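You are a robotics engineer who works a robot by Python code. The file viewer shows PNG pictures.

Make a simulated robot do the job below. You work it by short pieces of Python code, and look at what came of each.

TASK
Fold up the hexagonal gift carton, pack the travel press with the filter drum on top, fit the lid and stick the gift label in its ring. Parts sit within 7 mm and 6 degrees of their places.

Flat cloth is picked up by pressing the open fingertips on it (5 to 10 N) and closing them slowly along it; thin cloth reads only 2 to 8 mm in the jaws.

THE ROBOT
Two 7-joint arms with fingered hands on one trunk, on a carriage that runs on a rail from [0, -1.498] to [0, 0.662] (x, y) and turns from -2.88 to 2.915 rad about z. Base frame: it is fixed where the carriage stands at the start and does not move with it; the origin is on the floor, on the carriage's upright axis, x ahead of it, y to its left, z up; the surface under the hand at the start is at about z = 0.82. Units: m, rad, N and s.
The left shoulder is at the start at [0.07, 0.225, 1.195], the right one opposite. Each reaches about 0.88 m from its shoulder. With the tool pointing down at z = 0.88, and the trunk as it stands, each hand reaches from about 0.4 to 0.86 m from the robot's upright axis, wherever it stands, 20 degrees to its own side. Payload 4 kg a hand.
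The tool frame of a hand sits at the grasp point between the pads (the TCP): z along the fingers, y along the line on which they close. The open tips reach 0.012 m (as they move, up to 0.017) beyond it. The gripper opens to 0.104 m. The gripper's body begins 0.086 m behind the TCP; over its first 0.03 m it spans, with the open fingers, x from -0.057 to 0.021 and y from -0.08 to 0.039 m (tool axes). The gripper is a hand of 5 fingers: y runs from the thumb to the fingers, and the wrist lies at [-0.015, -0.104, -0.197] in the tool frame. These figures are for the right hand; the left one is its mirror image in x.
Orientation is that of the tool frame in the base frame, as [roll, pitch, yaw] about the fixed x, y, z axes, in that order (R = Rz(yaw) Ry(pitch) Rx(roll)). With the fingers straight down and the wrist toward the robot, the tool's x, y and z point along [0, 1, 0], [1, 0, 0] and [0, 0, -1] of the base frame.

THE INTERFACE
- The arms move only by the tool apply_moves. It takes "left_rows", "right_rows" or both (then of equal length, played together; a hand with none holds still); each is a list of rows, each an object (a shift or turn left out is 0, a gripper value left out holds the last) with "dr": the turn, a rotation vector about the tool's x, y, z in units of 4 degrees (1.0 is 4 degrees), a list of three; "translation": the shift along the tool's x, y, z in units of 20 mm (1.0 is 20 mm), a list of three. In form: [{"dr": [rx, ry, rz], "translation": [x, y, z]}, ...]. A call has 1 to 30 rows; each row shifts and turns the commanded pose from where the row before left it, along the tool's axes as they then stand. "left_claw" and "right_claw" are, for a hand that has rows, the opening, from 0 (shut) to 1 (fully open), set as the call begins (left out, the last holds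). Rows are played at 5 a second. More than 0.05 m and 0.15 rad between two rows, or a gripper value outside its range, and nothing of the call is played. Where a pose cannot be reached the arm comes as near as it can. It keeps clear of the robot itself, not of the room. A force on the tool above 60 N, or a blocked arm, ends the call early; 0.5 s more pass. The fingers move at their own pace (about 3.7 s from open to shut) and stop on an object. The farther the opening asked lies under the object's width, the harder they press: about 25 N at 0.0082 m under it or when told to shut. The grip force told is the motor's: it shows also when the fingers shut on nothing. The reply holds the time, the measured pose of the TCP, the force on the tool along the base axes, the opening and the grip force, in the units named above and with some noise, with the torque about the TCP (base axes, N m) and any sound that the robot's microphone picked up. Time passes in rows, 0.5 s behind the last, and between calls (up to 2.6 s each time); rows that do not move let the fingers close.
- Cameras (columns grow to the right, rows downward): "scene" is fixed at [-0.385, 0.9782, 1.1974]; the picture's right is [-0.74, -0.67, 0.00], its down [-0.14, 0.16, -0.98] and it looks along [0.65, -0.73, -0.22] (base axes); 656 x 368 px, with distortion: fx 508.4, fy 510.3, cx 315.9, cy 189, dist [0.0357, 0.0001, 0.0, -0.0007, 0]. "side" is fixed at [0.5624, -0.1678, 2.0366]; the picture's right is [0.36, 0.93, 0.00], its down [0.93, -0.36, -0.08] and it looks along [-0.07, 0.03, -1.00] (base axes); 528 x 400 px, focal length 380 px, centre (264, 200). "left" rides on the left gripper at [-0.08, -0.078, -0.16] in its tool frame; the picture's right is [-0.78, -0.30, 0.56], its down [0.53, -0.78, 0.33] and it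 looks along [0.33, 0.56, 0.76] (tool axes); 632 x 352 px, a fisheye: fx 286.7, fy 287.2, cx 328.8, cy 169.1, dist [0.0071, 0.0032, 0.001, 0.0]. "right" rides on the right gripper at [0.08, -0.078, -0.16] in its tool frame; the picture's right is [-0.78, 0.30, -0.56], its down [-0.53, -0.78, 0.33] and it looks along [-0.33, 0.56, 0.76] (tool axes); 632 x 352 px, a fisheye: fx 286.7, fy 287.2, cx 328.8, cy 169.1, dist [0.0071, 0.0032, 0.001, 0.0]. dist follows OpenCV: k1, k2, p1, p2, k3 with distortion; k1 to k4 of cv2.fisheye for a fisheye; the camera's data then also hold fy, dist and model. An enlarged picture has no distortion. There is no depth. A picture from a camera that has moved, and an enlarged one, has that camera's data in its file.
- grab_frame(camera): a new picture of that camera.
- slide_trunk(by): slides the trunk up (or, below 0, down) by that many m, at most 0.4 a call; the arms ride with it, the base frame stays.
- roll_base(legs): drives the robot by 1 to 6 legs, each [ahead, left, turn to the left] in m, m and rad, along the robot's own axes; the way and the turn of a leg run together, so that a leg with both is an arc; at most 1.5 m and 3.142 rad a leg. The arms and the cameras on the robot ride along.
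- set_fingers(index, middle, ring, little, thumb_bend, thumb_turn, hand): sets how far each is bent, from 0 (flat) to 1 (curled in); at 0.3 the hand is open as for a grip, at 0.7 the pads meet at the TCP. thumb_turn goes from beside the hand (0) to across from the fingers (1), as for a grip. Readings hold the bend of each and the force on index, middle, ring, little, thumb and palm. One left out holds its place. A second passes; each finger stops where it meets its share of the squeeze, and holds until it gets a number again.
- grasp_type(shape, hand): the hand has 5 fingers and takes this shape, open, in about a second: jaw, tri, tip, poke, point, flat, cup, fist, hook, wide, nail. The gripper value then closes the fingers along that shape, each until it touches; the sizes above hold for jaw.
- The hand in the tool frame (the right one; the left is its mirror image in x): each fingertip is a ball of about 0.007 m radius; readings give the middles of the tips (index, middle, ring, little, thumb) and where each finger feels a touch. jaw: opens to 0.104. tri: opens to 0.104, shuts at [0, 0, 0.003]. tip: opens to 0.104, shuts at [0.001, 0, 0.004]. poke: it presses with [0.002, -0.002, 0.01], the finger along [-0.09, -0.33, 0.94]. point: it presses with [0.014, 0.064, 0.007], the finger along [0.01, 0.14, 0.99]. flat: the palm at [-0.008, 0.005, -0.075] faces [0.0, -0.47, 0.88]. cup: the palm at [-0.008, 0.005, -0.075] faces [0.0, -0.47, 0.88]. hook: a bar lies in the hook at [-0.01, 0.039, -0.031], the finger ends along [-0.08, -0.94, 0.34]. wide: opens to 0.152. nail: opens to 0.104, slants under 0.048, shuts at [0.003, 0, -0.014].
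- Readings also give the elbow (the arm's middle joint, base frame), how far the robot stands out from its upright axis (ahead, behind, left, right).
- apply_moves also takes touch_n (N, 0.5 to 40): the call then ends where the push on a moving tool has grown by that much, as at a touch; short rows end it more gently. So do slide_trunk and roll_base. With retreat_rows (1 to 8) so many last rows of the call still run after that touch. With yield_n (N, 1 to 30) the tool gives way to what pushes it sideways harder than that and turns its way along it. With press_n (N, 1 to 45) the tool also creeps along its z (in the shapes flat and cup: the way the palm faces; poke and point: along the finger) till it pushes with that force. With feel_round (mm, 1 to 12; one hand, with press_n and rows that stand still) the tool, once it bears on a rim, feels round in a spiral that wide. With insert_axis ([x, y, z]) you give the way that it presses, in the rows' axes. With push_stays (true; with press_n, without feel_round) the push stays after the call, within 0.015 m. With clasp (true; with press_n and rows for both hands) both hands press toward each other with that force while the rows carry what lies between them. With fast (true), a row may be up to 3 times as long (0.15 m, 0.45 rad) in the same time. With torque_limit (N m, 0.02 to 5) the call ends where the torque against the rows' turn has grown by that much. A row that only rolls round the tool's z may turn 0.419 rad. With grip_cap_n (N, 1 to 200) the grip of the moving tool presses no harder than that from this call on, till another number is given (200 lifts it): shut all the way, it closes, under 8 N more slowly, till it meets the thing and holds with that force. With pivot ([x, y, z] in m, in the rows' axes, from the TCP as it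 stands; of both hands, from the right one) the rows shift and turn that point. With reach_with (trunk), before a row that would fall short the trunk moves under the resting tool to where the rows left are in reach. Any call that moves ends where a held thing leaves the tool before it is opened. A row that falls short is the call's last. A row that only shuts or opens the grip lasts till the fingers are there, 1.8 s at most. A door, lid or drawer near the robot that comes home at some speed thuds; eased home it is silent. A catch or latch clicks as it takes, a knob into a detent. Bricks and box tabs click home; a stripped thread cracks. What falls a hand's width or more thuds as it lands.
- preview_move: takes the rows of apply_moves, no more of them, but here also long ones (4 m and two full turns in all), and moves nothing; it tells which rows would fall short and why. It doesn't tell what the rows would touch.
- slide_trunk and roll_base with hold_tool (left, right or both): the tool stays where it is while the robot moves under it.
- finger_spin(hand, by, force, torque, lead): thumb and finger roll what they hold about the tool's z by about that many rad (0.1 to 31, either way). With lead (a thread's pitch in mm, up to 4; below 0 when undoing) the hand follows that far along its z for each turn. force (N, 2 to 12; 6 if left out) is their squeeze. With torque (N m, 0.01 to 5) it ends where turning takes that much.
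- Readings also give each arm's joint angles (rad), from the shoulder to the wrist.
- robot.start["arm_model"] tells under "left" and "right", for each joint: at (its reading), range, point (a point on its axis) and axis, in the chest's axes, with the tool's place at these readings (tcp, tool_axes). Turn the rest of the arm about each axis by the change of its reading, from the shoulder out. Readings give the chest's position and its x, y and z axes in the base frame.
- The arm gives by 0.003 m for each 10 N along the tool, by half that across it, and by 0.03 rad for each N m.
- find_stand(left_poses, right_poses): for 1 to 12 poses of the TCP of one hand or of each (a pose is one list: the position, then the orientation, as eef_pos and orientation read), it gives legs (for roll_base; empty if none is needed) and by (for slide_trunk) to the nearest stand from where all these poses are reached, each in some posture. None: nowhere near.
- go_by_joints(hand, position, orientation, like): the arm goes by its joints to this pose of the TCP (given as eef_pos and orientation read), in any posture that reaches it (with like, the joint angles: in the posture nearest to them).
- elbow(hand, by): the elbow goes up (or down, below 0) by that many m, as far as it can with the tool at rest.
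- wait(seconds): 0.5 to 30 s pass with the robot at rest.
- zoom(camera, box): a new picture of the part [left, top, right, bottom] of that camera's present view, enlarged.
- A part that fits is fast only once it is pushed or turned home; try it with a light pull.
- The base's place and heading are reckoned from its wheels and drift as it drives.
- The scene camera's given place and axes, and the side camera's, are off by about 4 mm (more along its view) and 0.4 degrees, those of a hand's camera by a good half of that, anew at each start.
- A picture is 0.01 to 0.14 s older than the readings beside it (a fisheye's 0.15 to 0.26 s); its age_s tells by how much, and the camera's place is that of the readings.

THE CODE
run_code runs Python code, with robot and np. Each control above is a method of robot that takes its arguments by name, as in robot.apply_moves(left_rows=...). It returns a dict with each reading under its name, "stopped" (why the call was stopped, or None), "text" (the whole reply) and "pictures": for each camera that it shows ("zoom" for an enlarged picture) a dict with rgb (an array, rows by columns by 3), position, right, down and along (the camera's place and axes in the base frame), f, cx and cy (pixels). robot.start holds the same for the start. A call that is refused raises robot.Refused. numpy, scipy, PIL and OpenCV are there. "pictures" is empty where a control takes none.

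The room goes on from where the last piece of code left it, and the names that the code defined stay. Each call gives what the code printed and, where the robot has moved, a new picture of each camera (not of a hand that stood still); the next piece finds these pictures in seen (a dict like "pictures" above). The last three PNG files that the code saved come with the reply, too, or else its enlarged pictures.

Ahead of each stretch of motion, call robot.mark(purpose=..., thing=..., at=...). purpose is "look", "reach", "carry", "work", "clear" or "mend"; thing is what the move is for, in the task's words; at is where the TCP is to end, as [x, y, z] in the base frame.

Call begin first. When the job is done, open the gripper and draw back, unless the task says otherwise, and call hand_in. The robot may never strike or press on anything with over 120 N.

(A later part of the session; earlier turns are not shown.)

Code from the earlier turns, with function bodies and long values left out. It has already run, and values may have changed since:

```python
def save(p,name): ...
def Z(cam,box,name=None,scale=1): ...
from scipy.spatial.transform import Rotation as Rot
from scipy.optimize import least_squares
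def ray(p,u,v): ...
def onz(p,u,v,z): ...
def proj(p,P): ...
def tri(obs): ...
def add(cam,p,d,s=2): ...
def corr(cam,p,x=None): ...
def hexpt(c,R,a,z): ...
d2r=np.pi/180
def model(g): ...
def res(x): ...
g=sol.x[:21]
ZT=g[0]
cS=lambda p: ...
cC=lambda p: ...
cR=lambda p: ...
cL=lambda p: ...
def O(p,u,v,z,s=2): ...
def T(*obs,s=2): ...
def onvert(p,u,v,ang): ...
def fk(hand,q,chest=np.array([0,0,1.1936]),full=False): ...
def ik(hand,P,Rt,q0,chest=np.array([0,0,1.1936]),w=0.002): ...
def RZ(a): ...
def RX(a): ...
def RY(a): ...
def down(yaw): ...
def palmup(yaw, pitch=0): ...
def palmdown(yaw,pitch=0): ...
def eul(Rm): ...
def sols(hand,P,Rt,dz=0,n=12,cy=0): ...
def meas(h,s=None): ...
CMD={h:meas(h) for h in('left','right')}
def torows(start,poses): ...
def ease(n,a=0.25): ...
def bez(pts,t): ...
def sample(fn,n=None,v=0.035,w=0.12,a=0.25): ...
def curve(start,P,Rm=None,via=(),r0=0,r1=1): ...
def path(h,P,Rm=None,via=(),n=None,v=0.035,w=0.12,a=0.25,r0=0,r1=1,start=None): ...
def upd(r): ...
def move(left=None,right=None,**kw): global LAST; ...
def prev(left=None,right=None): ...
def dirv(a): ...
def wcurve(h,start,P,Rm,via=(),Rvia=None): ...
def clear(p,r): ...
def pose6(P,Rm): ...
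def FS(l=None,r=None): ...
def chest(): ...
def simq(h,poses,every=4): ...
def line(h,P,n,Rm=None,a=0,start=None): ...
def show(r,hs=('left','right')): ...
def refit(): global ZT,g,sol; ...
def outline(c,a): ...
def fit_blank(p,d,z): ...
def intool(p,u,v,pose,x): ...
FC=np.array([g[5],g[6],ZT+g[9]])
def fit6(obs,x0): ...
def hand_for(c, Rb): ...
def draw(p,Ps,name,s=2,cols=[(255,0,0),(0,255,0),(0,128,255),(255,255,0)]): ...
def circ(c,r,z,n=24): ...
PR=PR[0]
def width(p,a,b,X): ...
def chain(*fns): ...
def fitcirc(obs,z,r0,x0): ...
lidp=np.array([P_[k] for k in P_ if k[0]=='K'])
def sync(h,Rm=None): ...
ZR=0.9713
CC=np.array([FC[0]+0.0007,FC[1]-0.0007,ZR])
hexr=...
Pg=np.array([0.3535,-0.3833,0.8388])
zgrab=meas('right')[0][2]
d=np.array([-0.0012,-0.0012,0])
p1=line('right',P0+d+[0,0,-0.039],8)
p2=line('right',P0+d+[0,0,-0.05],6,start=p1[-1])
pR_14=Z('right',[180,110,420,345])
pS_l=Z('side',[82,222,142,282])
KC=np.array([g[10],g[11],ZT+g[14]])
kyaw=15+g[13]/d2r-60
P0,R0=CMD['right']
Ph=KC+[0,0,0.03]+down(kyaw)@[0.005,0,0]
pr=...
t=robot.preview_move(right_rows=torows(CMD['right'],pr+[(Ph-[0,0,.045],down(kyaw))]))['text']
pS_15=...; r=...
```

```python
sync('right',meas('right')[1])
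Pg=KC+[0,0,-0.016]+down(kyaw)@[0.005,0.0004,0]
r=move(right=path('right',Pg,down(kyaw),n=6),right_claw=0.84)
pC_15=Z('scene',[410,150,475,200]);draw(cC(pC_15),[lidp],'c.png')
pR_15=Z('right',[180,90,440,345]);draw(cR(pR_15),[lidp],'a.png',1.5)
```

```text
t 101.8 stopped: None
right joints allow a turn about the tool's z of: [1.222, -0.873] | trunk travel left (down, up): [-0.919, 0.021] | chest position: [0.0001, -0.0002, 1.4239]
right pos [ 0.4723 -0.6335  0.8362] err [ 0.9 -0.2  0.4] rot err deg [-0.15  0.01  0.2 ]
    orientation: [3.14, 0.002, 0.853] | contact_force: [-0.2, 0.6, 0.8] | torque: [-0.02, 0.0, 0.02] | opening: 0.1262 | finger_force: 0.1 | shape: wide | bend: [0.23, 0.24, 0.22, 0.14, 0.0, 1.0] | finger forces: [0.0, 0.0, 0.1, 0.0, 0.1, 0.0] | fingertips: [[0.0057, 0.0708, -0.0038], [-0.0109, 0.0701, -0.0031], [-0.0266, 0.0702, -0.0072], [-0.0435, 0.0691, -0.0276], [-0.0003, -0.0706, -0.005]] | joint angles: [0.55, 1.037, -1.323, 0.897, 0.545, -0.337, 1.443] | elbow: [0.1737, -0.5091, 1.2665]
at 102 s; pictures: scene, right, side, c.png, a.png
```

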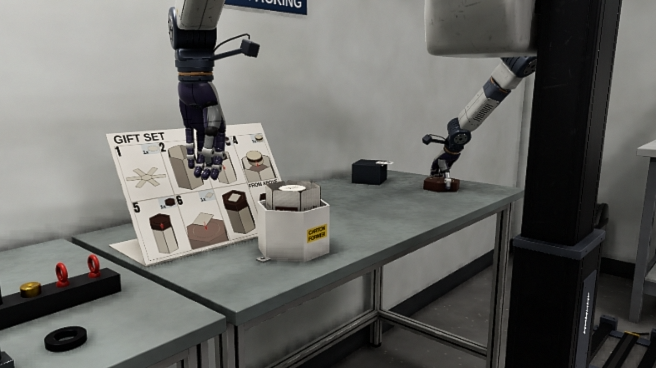

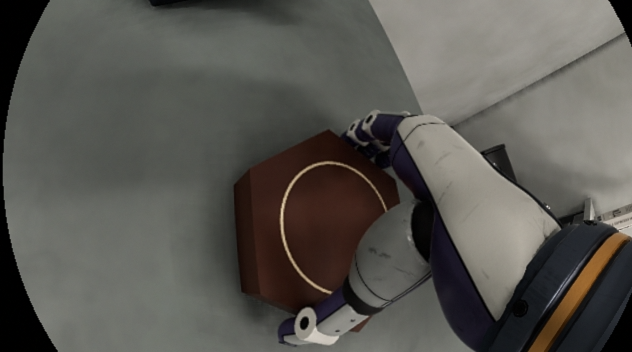

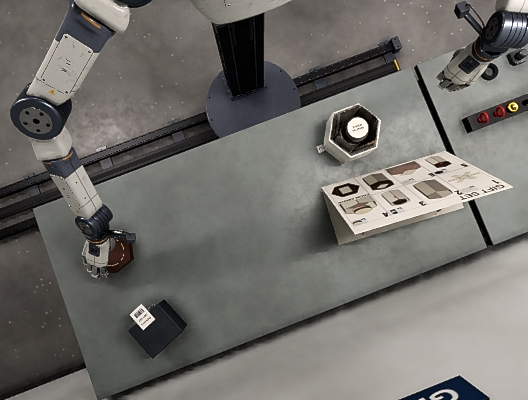

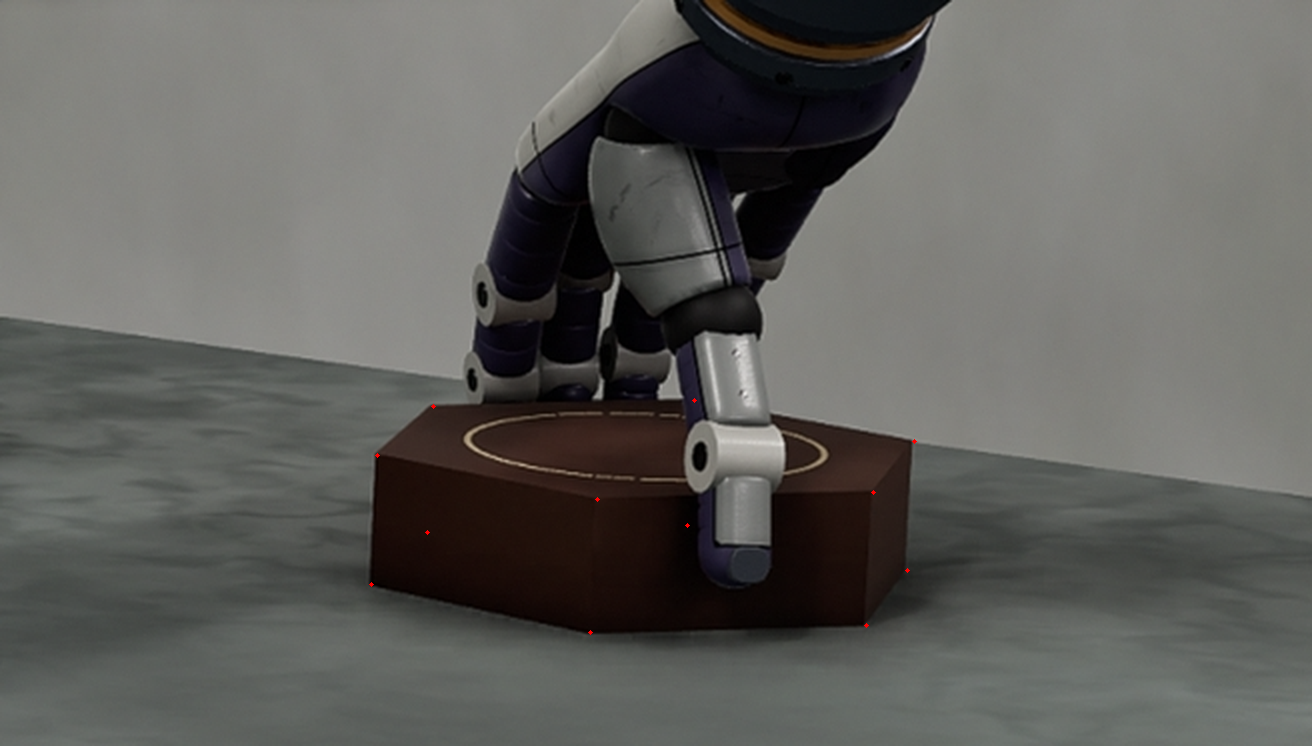

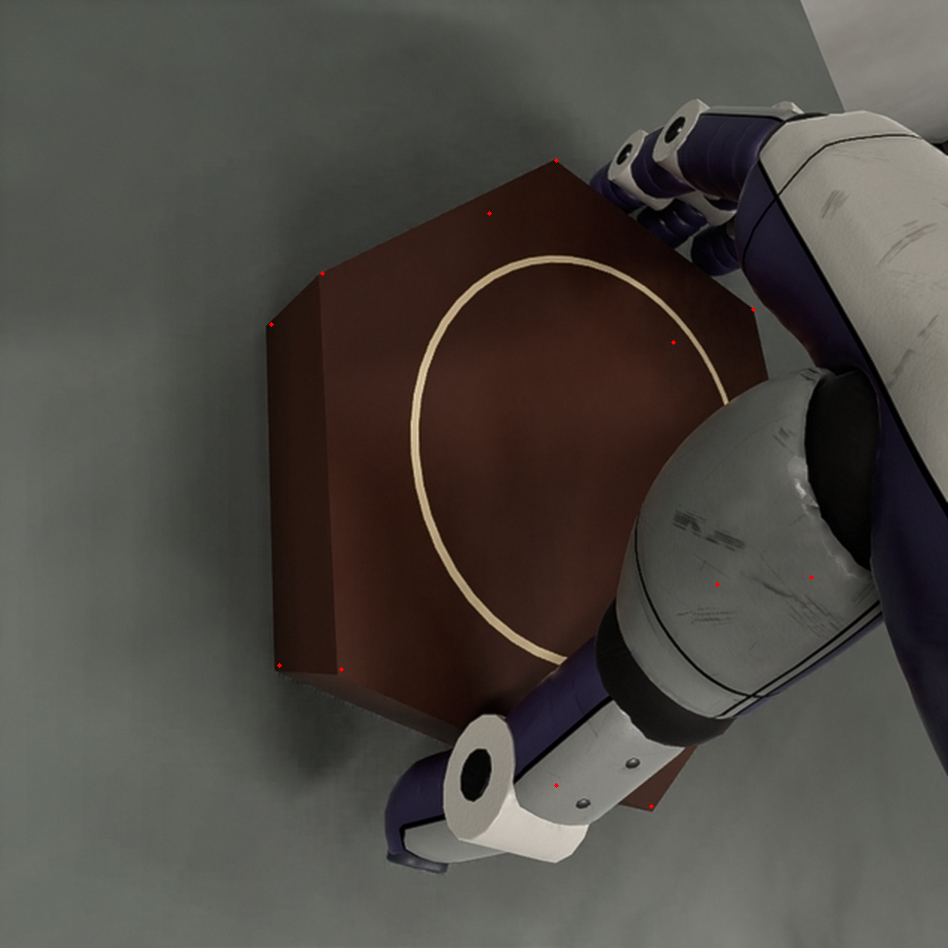

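```python
r=move(right=[CMD['right']]*2,right_claw=0,grip_cap_n=12)
pC_15=Z('scene',[410,150,475,200]);draw(cC(pC_15),[lidp],'c.png')
pR_16=Z('right',[180,90,440,345]);draw(cR(pR_16),[lidp],'a.png',2);pose16=meas('right')
```

```text
t 103.6 stopped: None
right joints allow a turn about the tool's z of: [1.222, -0.873] | trunk travel left (down, up): [-0.919, 0.021] | chest position: [-0.0004, 0.0003, 1.4231]
right pos [ 0.472  -0.6335  0.8369] err [ 0.6 -0.2  1.1] rot err deg [-0.1  -0.03  0.2 ]
    orientation: [3.14, 0.001, 0.853] | contact_force: [-0.8, -0.3, 2.6] | mean force: [-0.04, 0.08, 0.88] | torque: [0.1, 0.02, -0.02] | opening: 0.1138 | finger_force: 11.7 | shape: wide | bend: [0.27, 0.29, 0.29, 0.32, 0.19, 0.96] | finger forces: [9.2, 5.3, 4.0, 0.5, 19.4, 0.0] | fingertips: [[0.0062, 0.0647, -0.0008], [-0.0113, 0.0624, 0.0032], [-0.0273, 0.0605, -0.0018], [-0.0426, 0.0559, -0.0181], [0.0012, -0.0639, -0.0006]] | touch: [[0.0068, 0.057, -0.0157], [-0.0111, 0.0565, 0.0028], [-0.0285, 0.0564, -0.004], [-0.0397, 0.0547, -0.0146], [0.0012, -0.0587, -0.0131]] | joint angles: [0.55, 1.038, -1.323, 0.899, 0.545, -0.337, 1.443] | elbow: [0.1737, -0.5091, 1.2665]
at 104 s; pictures: scene, right, side, c.png, a.png
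```

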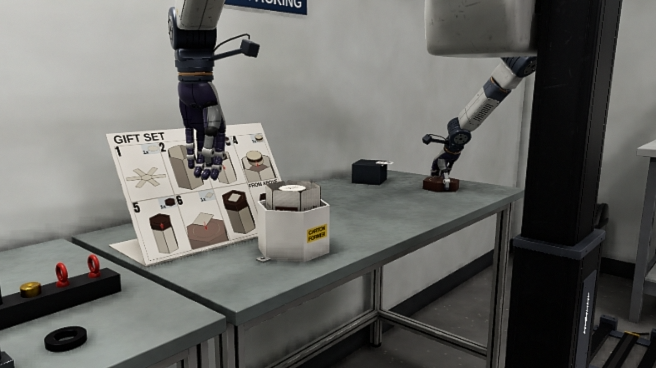

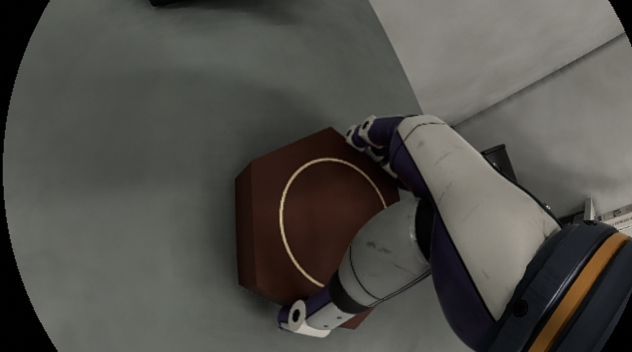

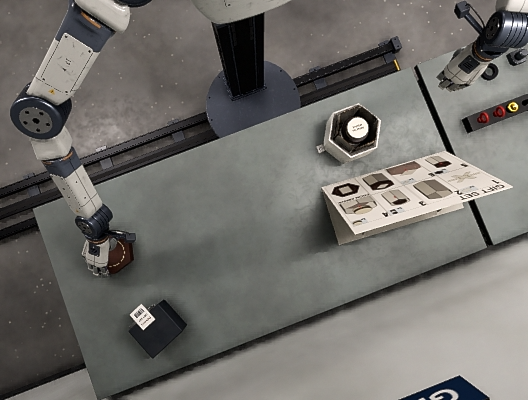

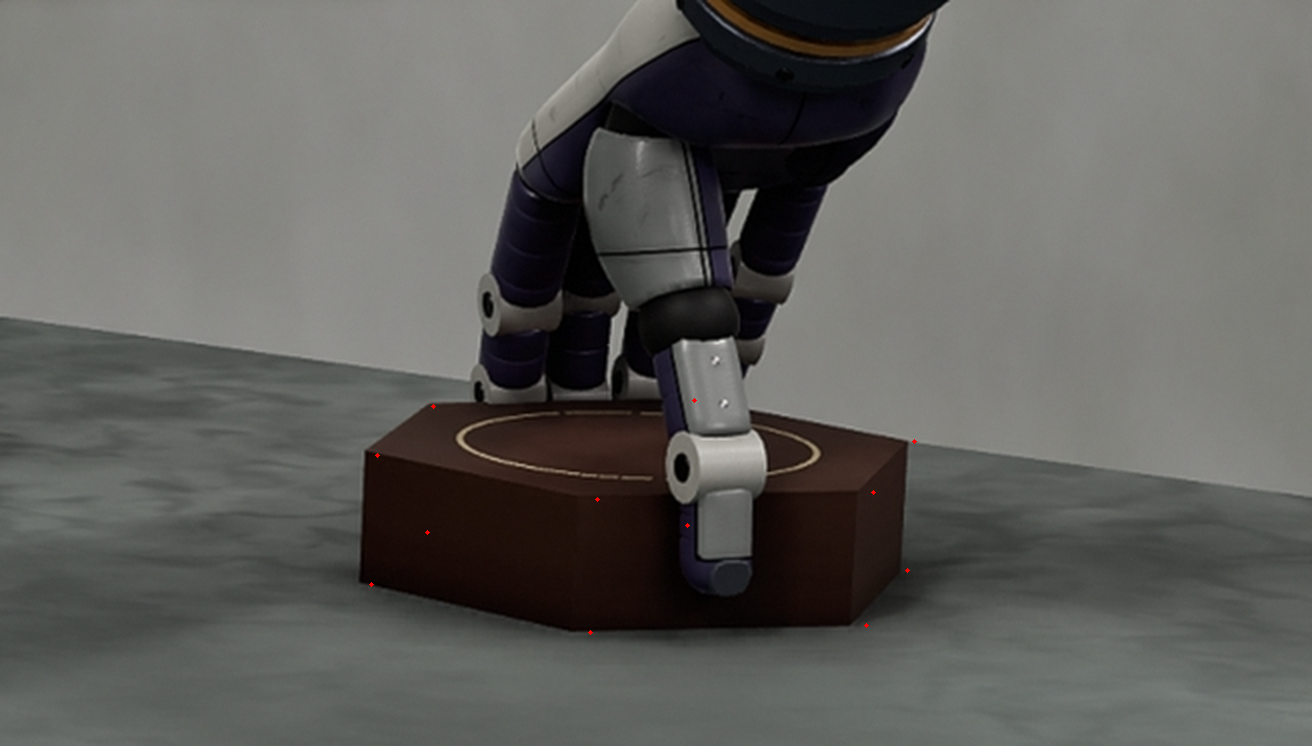

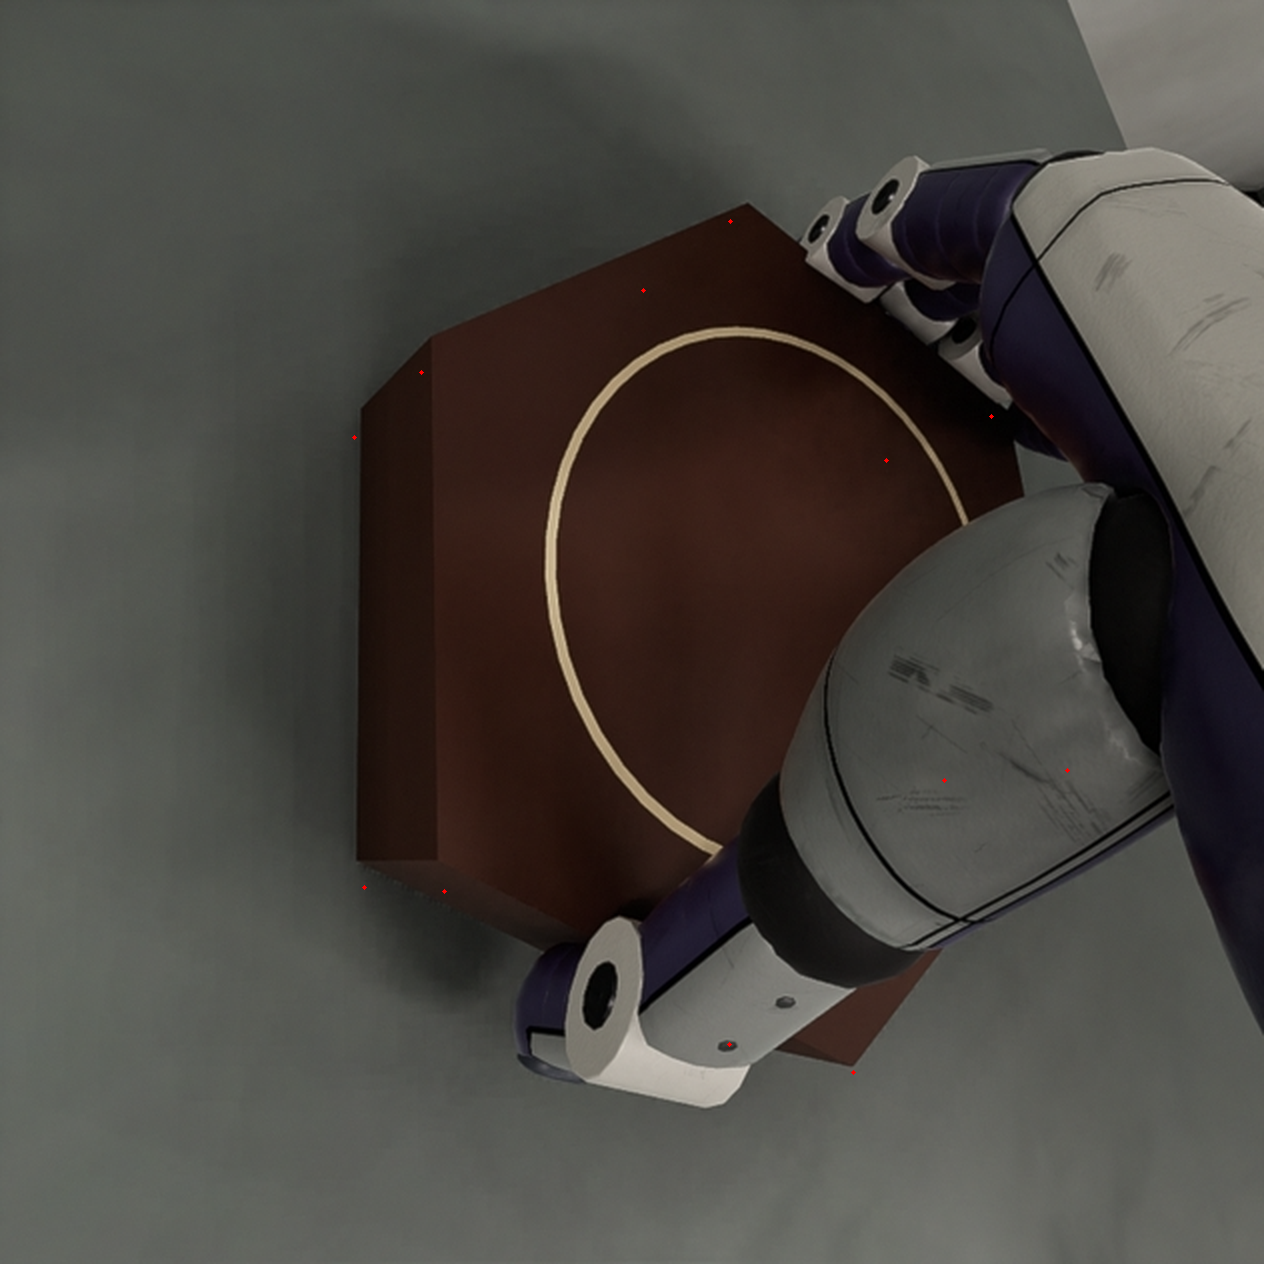

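```python
robot.mark(purpose='carry',thing='lid',at=[float(CC[0]),float(CC[1]),0.958])
r=move(right=path('right',CMD['right'][0]+[0,0.008,0.05],n=5))
pR_17=Z('right',[180,90,440,345],'a.png',2);pose17=meas('right')
pC_17=Z('scene',[405,135,470,185],'c.png',2)
```

```text
t 105.1 stopped: None
right joints allow a turn about the tool's z of: [1.571, -0.349] | trunk travel left (down, up): [-0.919, 0.021] | chest position: [0.0001, -0.0001, 1.4231]
right pos [ 0.4737 -0.6256  0.8862] err [ 2.3 -0.3  0.4] rot err deg [-0.22 -0.08  0.2 ]
    orientation: [3.138, 0.002, 0.853] | contact_force: [-0.5, -0.3, -0.7] | torque: [0.01, -0.01, 0.0] | opening: 0.1144 | finger_force: 12.3 | shape: wide | bend: [0.28, 0.29, 0.29, 0.32, 0.14, 0.97] | finger forces: [7.8, 5.2, 3.7, 0.4, 17.1, 0.1] | fingertips: [[0.0072, 0.0632, -0.0004], [-0.0115, 0.0613, 0.0023], [-0.0275, 0.0617, -0.0013], [-0.0426, 0.0559, -0.0181], [-0.0017, -0.0634, -0.0026]] | touch: [[0.0076, 0.0561, -0.0145], [-0.0117, 0.0575, 0.0032], [-0.0274, 0.0572, -0.0039], [-0.0379, 0.0532, -0.0171], [-0.0017, -0.0587, -0.0125]] | joint angles: [0.593, 1.185, -1.342, 1.148, 0.536, -0.457, 1.491] | elbow: [0.1551, -0.5336, 1.3082]
at 105 s; pictures: scene, right, side, a.png, c.png
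```

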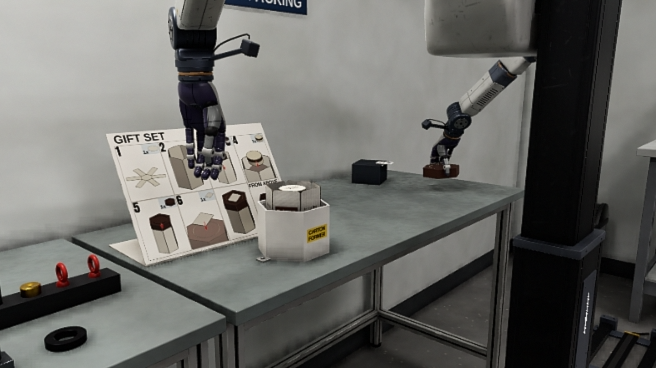

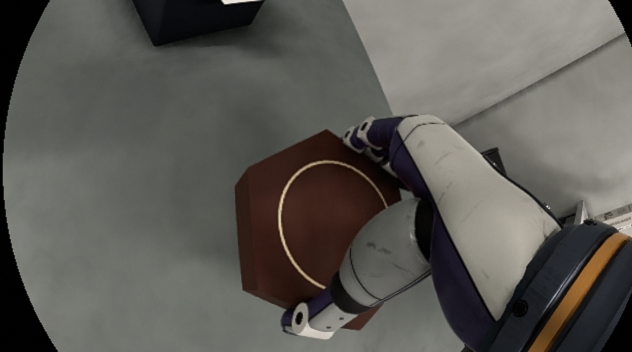

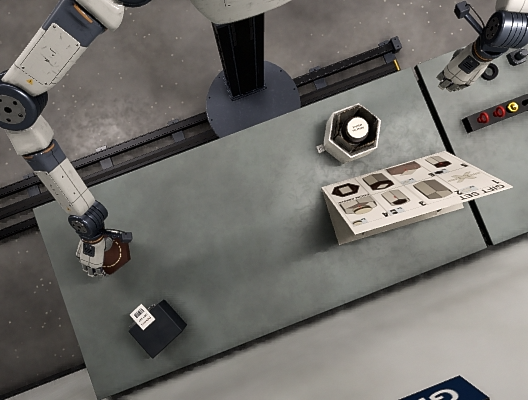

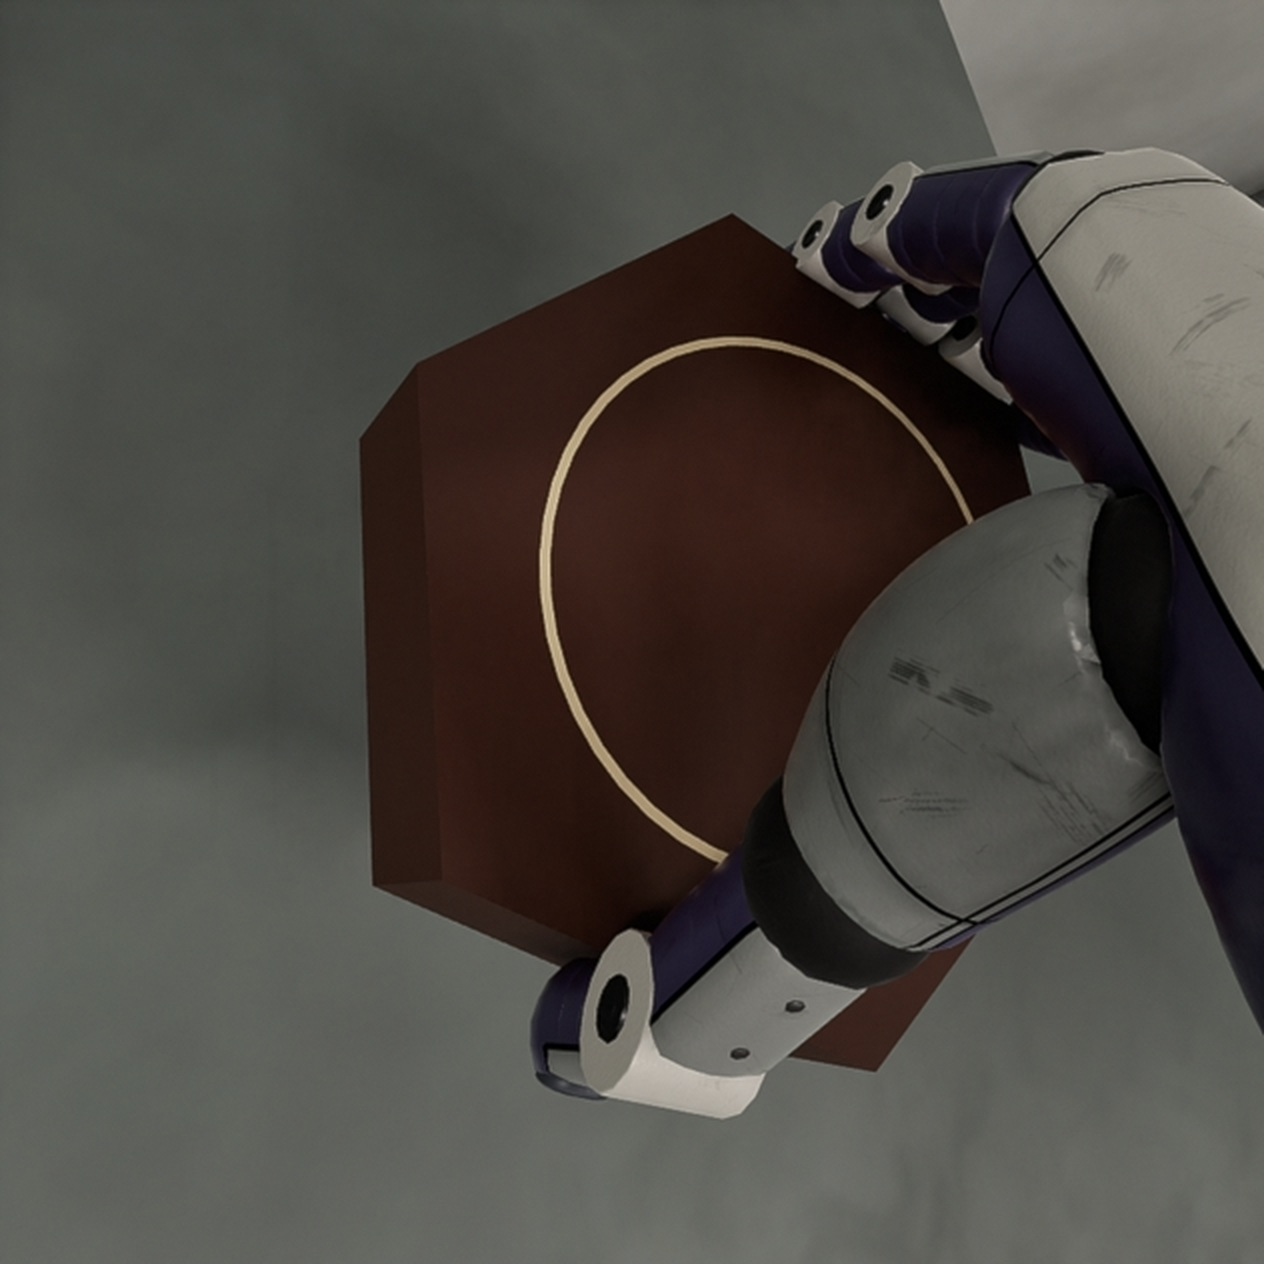

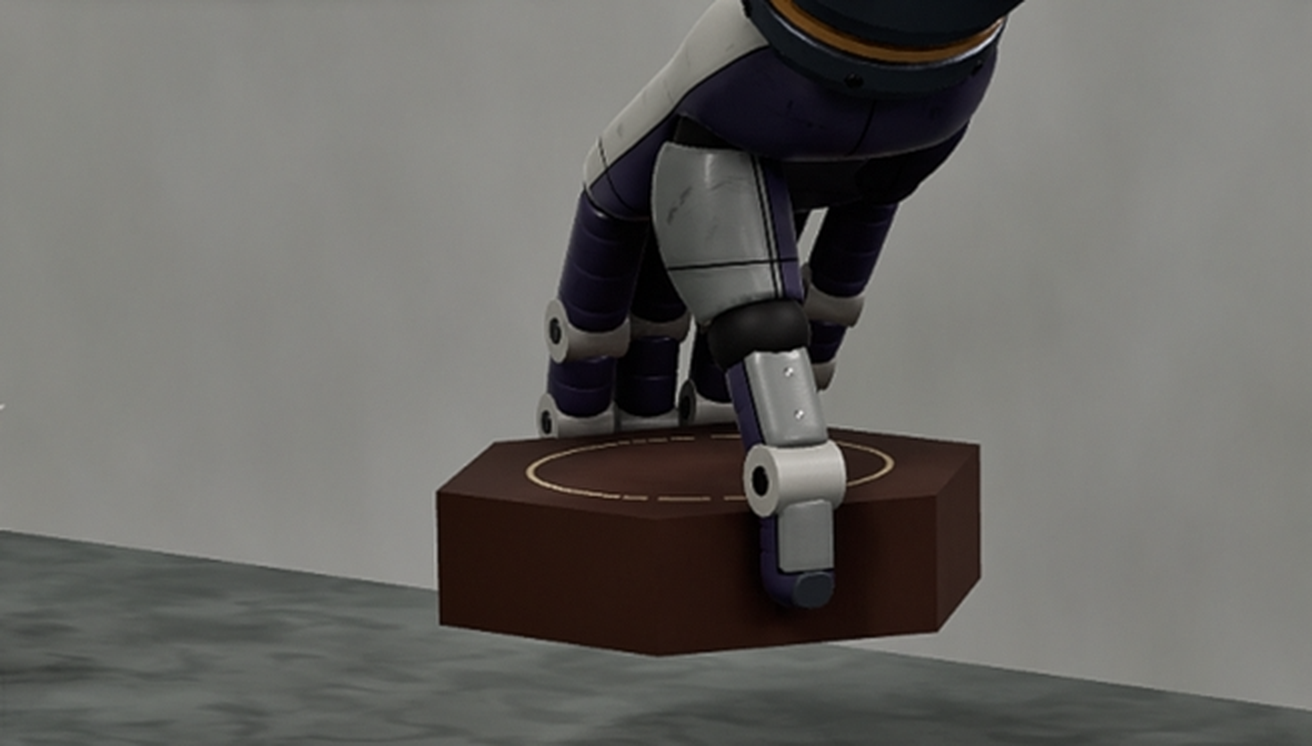

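```python
KR=g[12];KH=g[14]
def lidpt(k): return hexpt([0,0],KR,int(k[1:])*d2r,KH if k[0]=='v' else 0)   # origin: middle of the lid's lower rim
def fitlid(obs,x0):
    def f(x):
        Rm=Rot.from_rotvec(x[3:]).as_matrix();r=[]
        for i,(p,d) in enumerate(obs):
            for k,uv in d.items():
                X=x[:3]+Rm@lidpt(k);o,dd=ray(p,uv[0]/2,uv[1]/2);r+=list(np.cross(X-o,dd))
        return np.array(r)*1000
    s=least_squares(f,x0);return s.x[:3],Rot.from_rotvec(s.x[3:]).as_matrix(),np.abs(s.fun).max()
oR=(cR(pR_17),dict(v30=(732,213),v90=(418,362),v150=(441,878),v210=(876,1071),b90=(360,439),b150=(373,885)))
oC=(cC(pC_17),dict(v30=(495,442),v90=(437,491),v150=(657,519),v210=(936,495),v270=(980,445),b90=(440,624),b150=(657,656),b210=(937,631),b270=(981,576)))
for ob in([oR],[oC],[oR,oC]):
    cK,RK,e=fitlid(ob,[.47,-.63,.87,0,0,-0.72]);print(cK,Rot.from_matrix(RK).as_euler('xyz',degrees=True),e)
Pm,Rm=pose17
def hand_for_lid(c,Rk):
    Rt=Rk@RK.T@Rm;return np.array(c)-Rt@(Rm.T@(cK-Pm)),Rt
Rk1=RZ(60)@RY(-5);ck1=CC+[0,0,0.018]-0.003*dirv(60)
print('near edge z',(ck1+Rk1@[-.057,0,0])[2]-ZR)
Pt,Rt=hand_for_lid(ck1,Rk1)
P0=CMD['right'][0]
pr=path('right',Pt+[0.001,0,0],Rt,via=[P0+[0,0.05,0.13],[0.42,-0.2,1.05],Pt+[0,-0.02,0.05]],v=0.042,a=0.22,r0=0.05,r1=0.9)
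print([p.round(3).tolist() for p,_ in pr[::2]],len(pr))
t=robot.preview_move(right_rows=torows(CMD['right'],pr+[hand_for_lid(CC+[0,0,-.032],RZ(60))]))['text'];print(t)
if 'every row' in t and e<2.5:
    r=move(right=pr)
    LP=np.array([lidpt(a+str(b)) for a in 'vb' for b in range(30,390,60)])
    pR_18=Z('right',[170,90,440,352]);draw(cR(pR_18),[ck1+LP@Rk1.T,hexr],'a.png');pose18=meas('right')
    pC_18=Z('scene',[255,158,335,212]);draw(cC(pC_18),[ck1+LP@Rk1.T,hexr],'b.png')
    pS_18=Z('side',[320,95,395,165]);draw(cS(pS_18),[ck1+LP@Rk1.T,hexr],'c.png')
```

```text
[ 0.4662 -0.6296  0.8726] [ -4.0306   0.9145 -41.9402] 0.18399148915104746
[ 0.4682 -0.6311  0.8702] [ -3.6449   0.4609 -41.7656] 0.2720059457310131
[ 0.4671 -0.6299  0.8707] [ -3.5805   0.5381 -41.6773] 1.2490498878539729
near edge z 0.013032122663383494
[[0.471, -0.624, 0.889], [0.471, -0.609, 0.912], [0.467, -0.569, 0.945], [0.459, -0.495, 0.977], [0.45, -0.415, 0.999], [0.44, -0.333, 1.014], [0.431, -0.25, 1.025], [0.422, -0.167, 1.033], [0.413, -0.084, 1.037], [0.405, -0.0, 1.038], [0.397, 0.083, 1.035], [0.391, 0.148, 1.026], [0.389, 0.182, 1.015], [0.389, 0.192, 1.005]] 27
every row is in reach
right fingertips at the last pose, as now bent (base frame): [[0.417, 0.256, 0.951], [0.431, 0.244, 0.947], [0.445, 0.236, 0.95], [0.457, 0.223, 0.966], [0.361, 0.14, 0.952]]
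t 111.0 stopped: None
right joints allow a turn about the tool's z of: [1.047, -0.524] | trunk travel left (down, up): [-0.919, 0.021] | chest position: [-0.0004, 0.0002, 1.4253]
right pos [0.3902 0.1931 1.0009] err [ 1.5  0.7 -4.5] rot err deg [-0.35 -0.22 -0.15]
    orientation: [3.044, -0.053, 2.63] | contact_force: [0.3, -0.4, 0.9] | torque: [-0.02, -0.05, 0.02] | opening: 0.115 | finger_force: 12.0 | shape: wide | bend: [0.29, 0.29, 0.3, 0.34, 0.1, 0.97] | finger forces: [6.5, 4.9, 4.1, 0.4, 15.8, 0.0] | fingertips: [[0.0062, 0.0623, 0.0], [-0.0115, 0.0596, 0.0031], [-0.0272, 0.0606, -0.0003], [-0.0429, 0.054, -0.0192], [-0.0003, -0.0665, -0.0019]] | touch: [[0.0064, 0.0556, -0.0131], [-0.0103, 0.0553, 0.0031], [-0.0264, 0.0545, -0.0029], [-0.0386, 0.0524, -0.0144], [-0.0003, -0.0599, -0.013]] | joint angles: [0.888, 0.12, -1.593, 1.66, 0.497, -0.878, 0.67] | elbow: [0.3347, -0.2475, 1.2074]
at 111 s; pictures: scene, right, side, a.png, b.png, c.png
```

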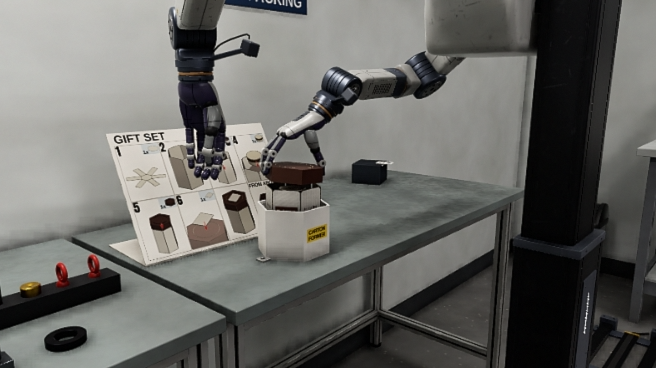

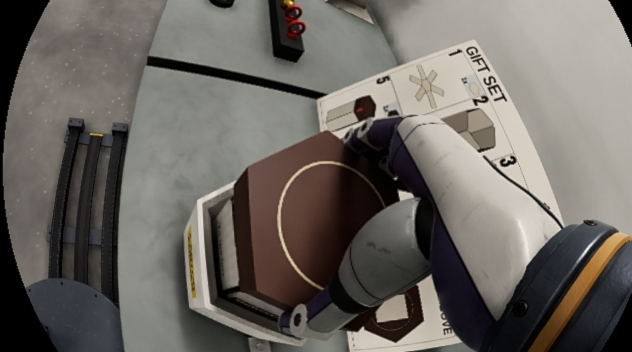

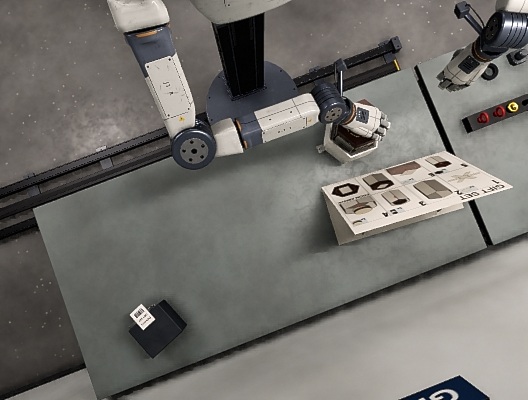

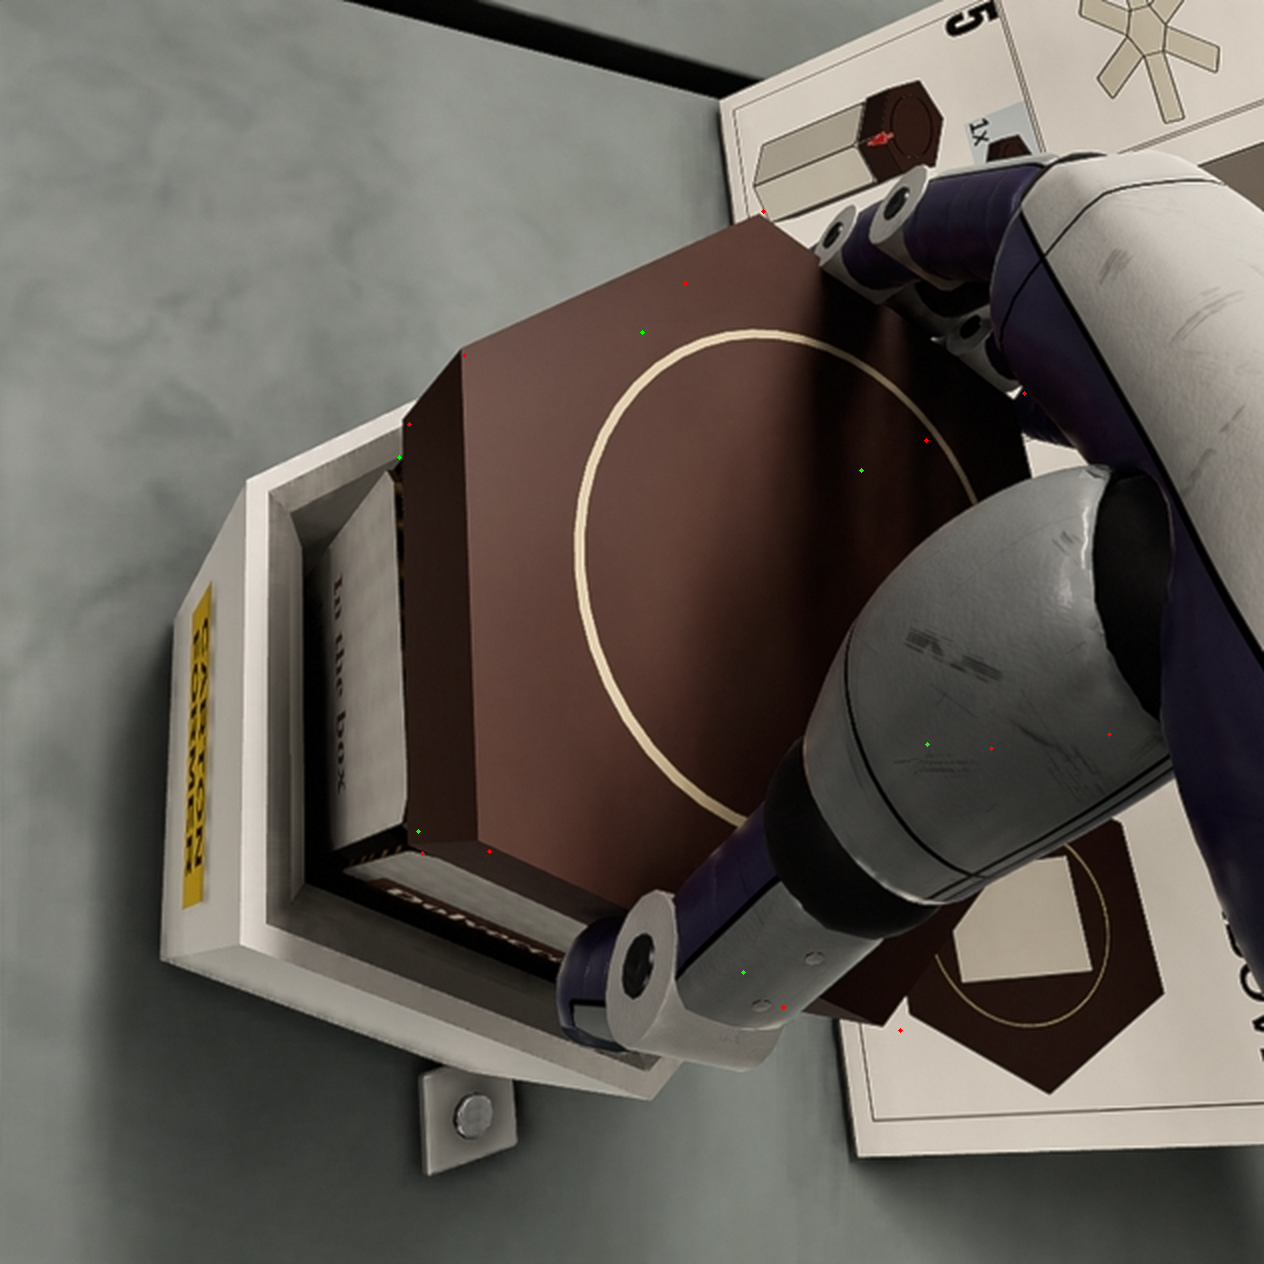

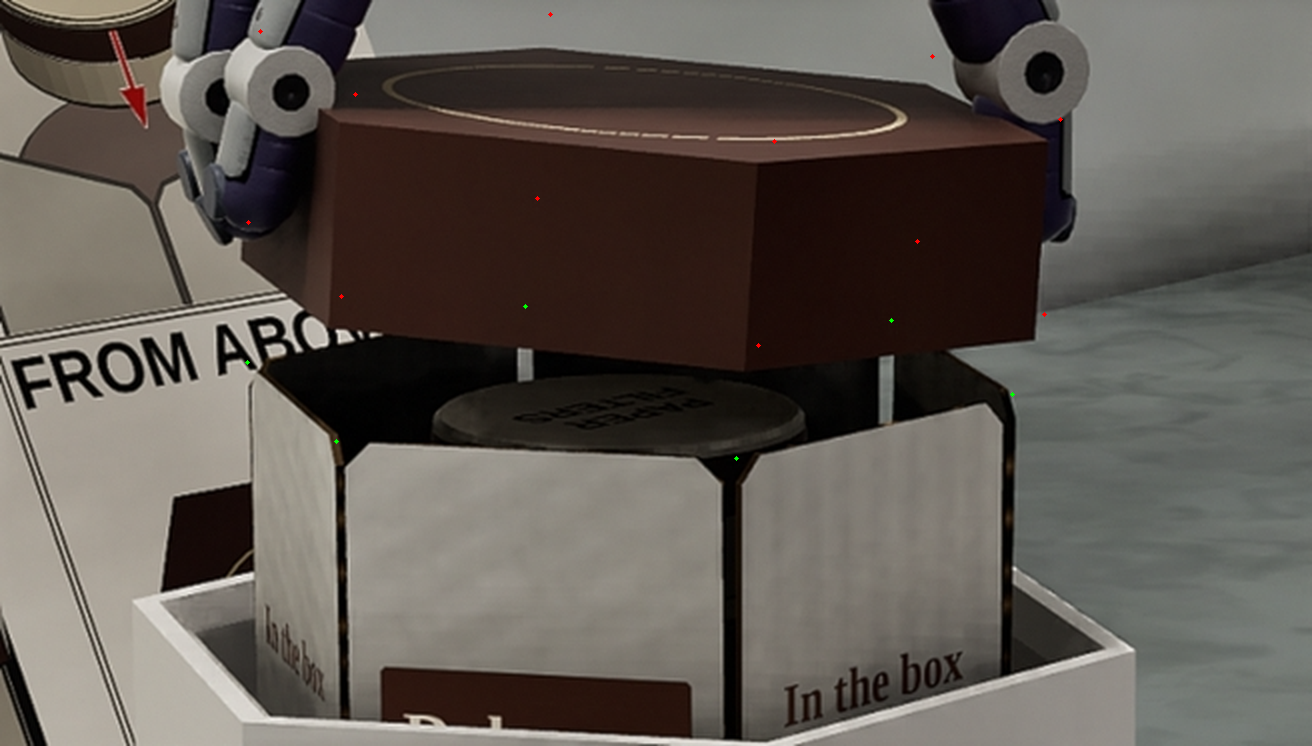

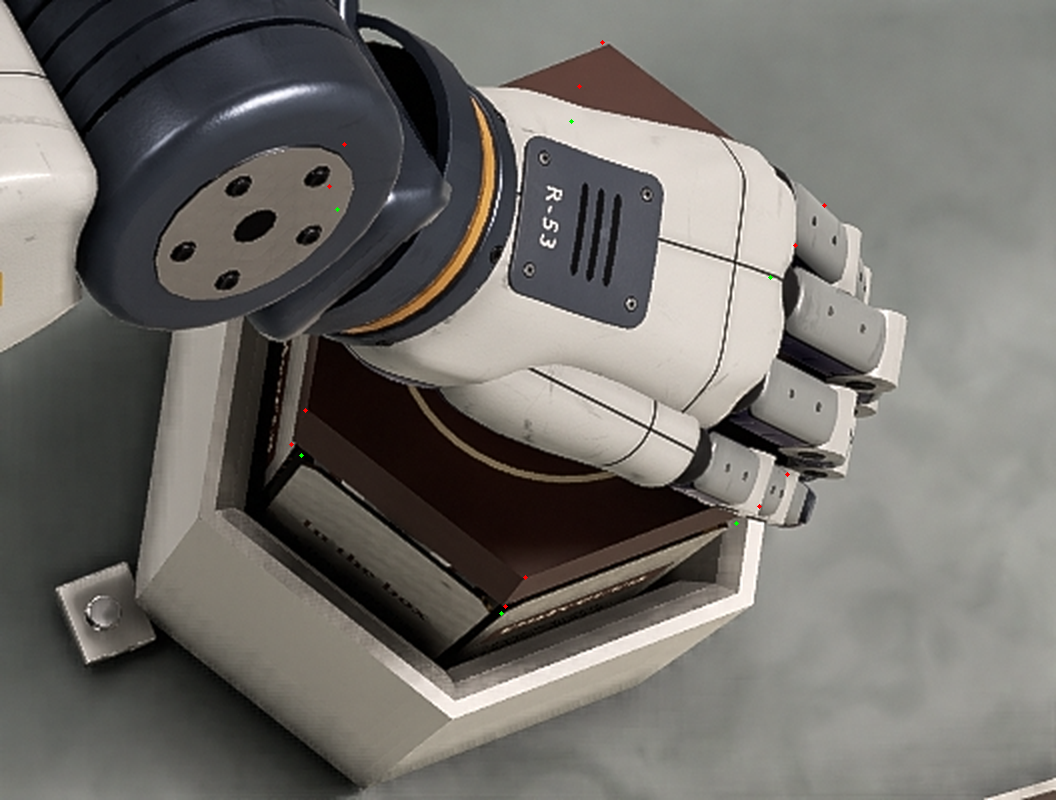

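```python
oC=(cC(pC_18),dict(v30=(337,124),b30=(329,327),v90=(759,163),b90=(745,371),v150=(1048,141),b150=(1034,339),v210=(925,85),v270=(545,48),b330=(241,260)))
oS=(cS(pS_18),dict(v90=(610,44),v210=(306,411),v270=(528,578),b210=(294,446),b270=(507,607)))
cK,RK,e=fitlid([oC,oS],[.39,.19,.99,0,0,1.05]);print(cK-CC,Rot.from_matrix(RK).as_euler('xyz',degrees=True),e)
W={180:((345,205),(555,123)),120:((586,134),(752,262)),60:((765,290),(735,500)),0:((724,526),(505,611)),300:((488,605),(316,467)),240:((300,436),(329,222))}
ap={}
for ang,(a,b) in W.items():
    A_,B_=[O(cS(pS_15),*uv,ZR)-CC for uv in(a,b)];ap[ang]=0.5*(A_+B_)@dirv(ang)
    dd=B_-A_;print(ang,round(ap[ang],4),round((np.degrees(np.arctan2(dd[1],dd[0]))-ang-90+90)%180-90,2))
dc=sum(ap[a]*dirv(a) for a in ap)/3;print('rim centre',dc,np.mean(list(ap.values())))
print('lid size by side',np.linalg.norm(T((cS(pS_18),610,44),(cC(pC_18),759,163))[0]-T((cS(pS_18),528,578),(cC(pC_18),545,48))[0])/2*0.866)
try:
    pL_x=Z('left',[150,0,450,20],'a.png',2);print(pL_x['f'],pL_x['cx'],pL_x['cy'],proj(cL(pL_x),CC))
except Exception as ex: print(ex)
```

```text
[-0.0016 -0.0004  0.0135] [ 0.9498 -4.4738 59.4844] 0.7557634082466513
180 0.0557 0.66
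120 0.055 0.47
60 0.0542 -0.17
0 0.055 0.38
300 0.0554 -0.41
240 0.0564 0.65
rim centre [-0.0006 -0.0007  0.    ] 0.05529226981334099
lid size by side 0.057214138011234456
470.6 390.5 634.8 [[308.8339 165.0032]]
at 111 s; pictures: a.png
```

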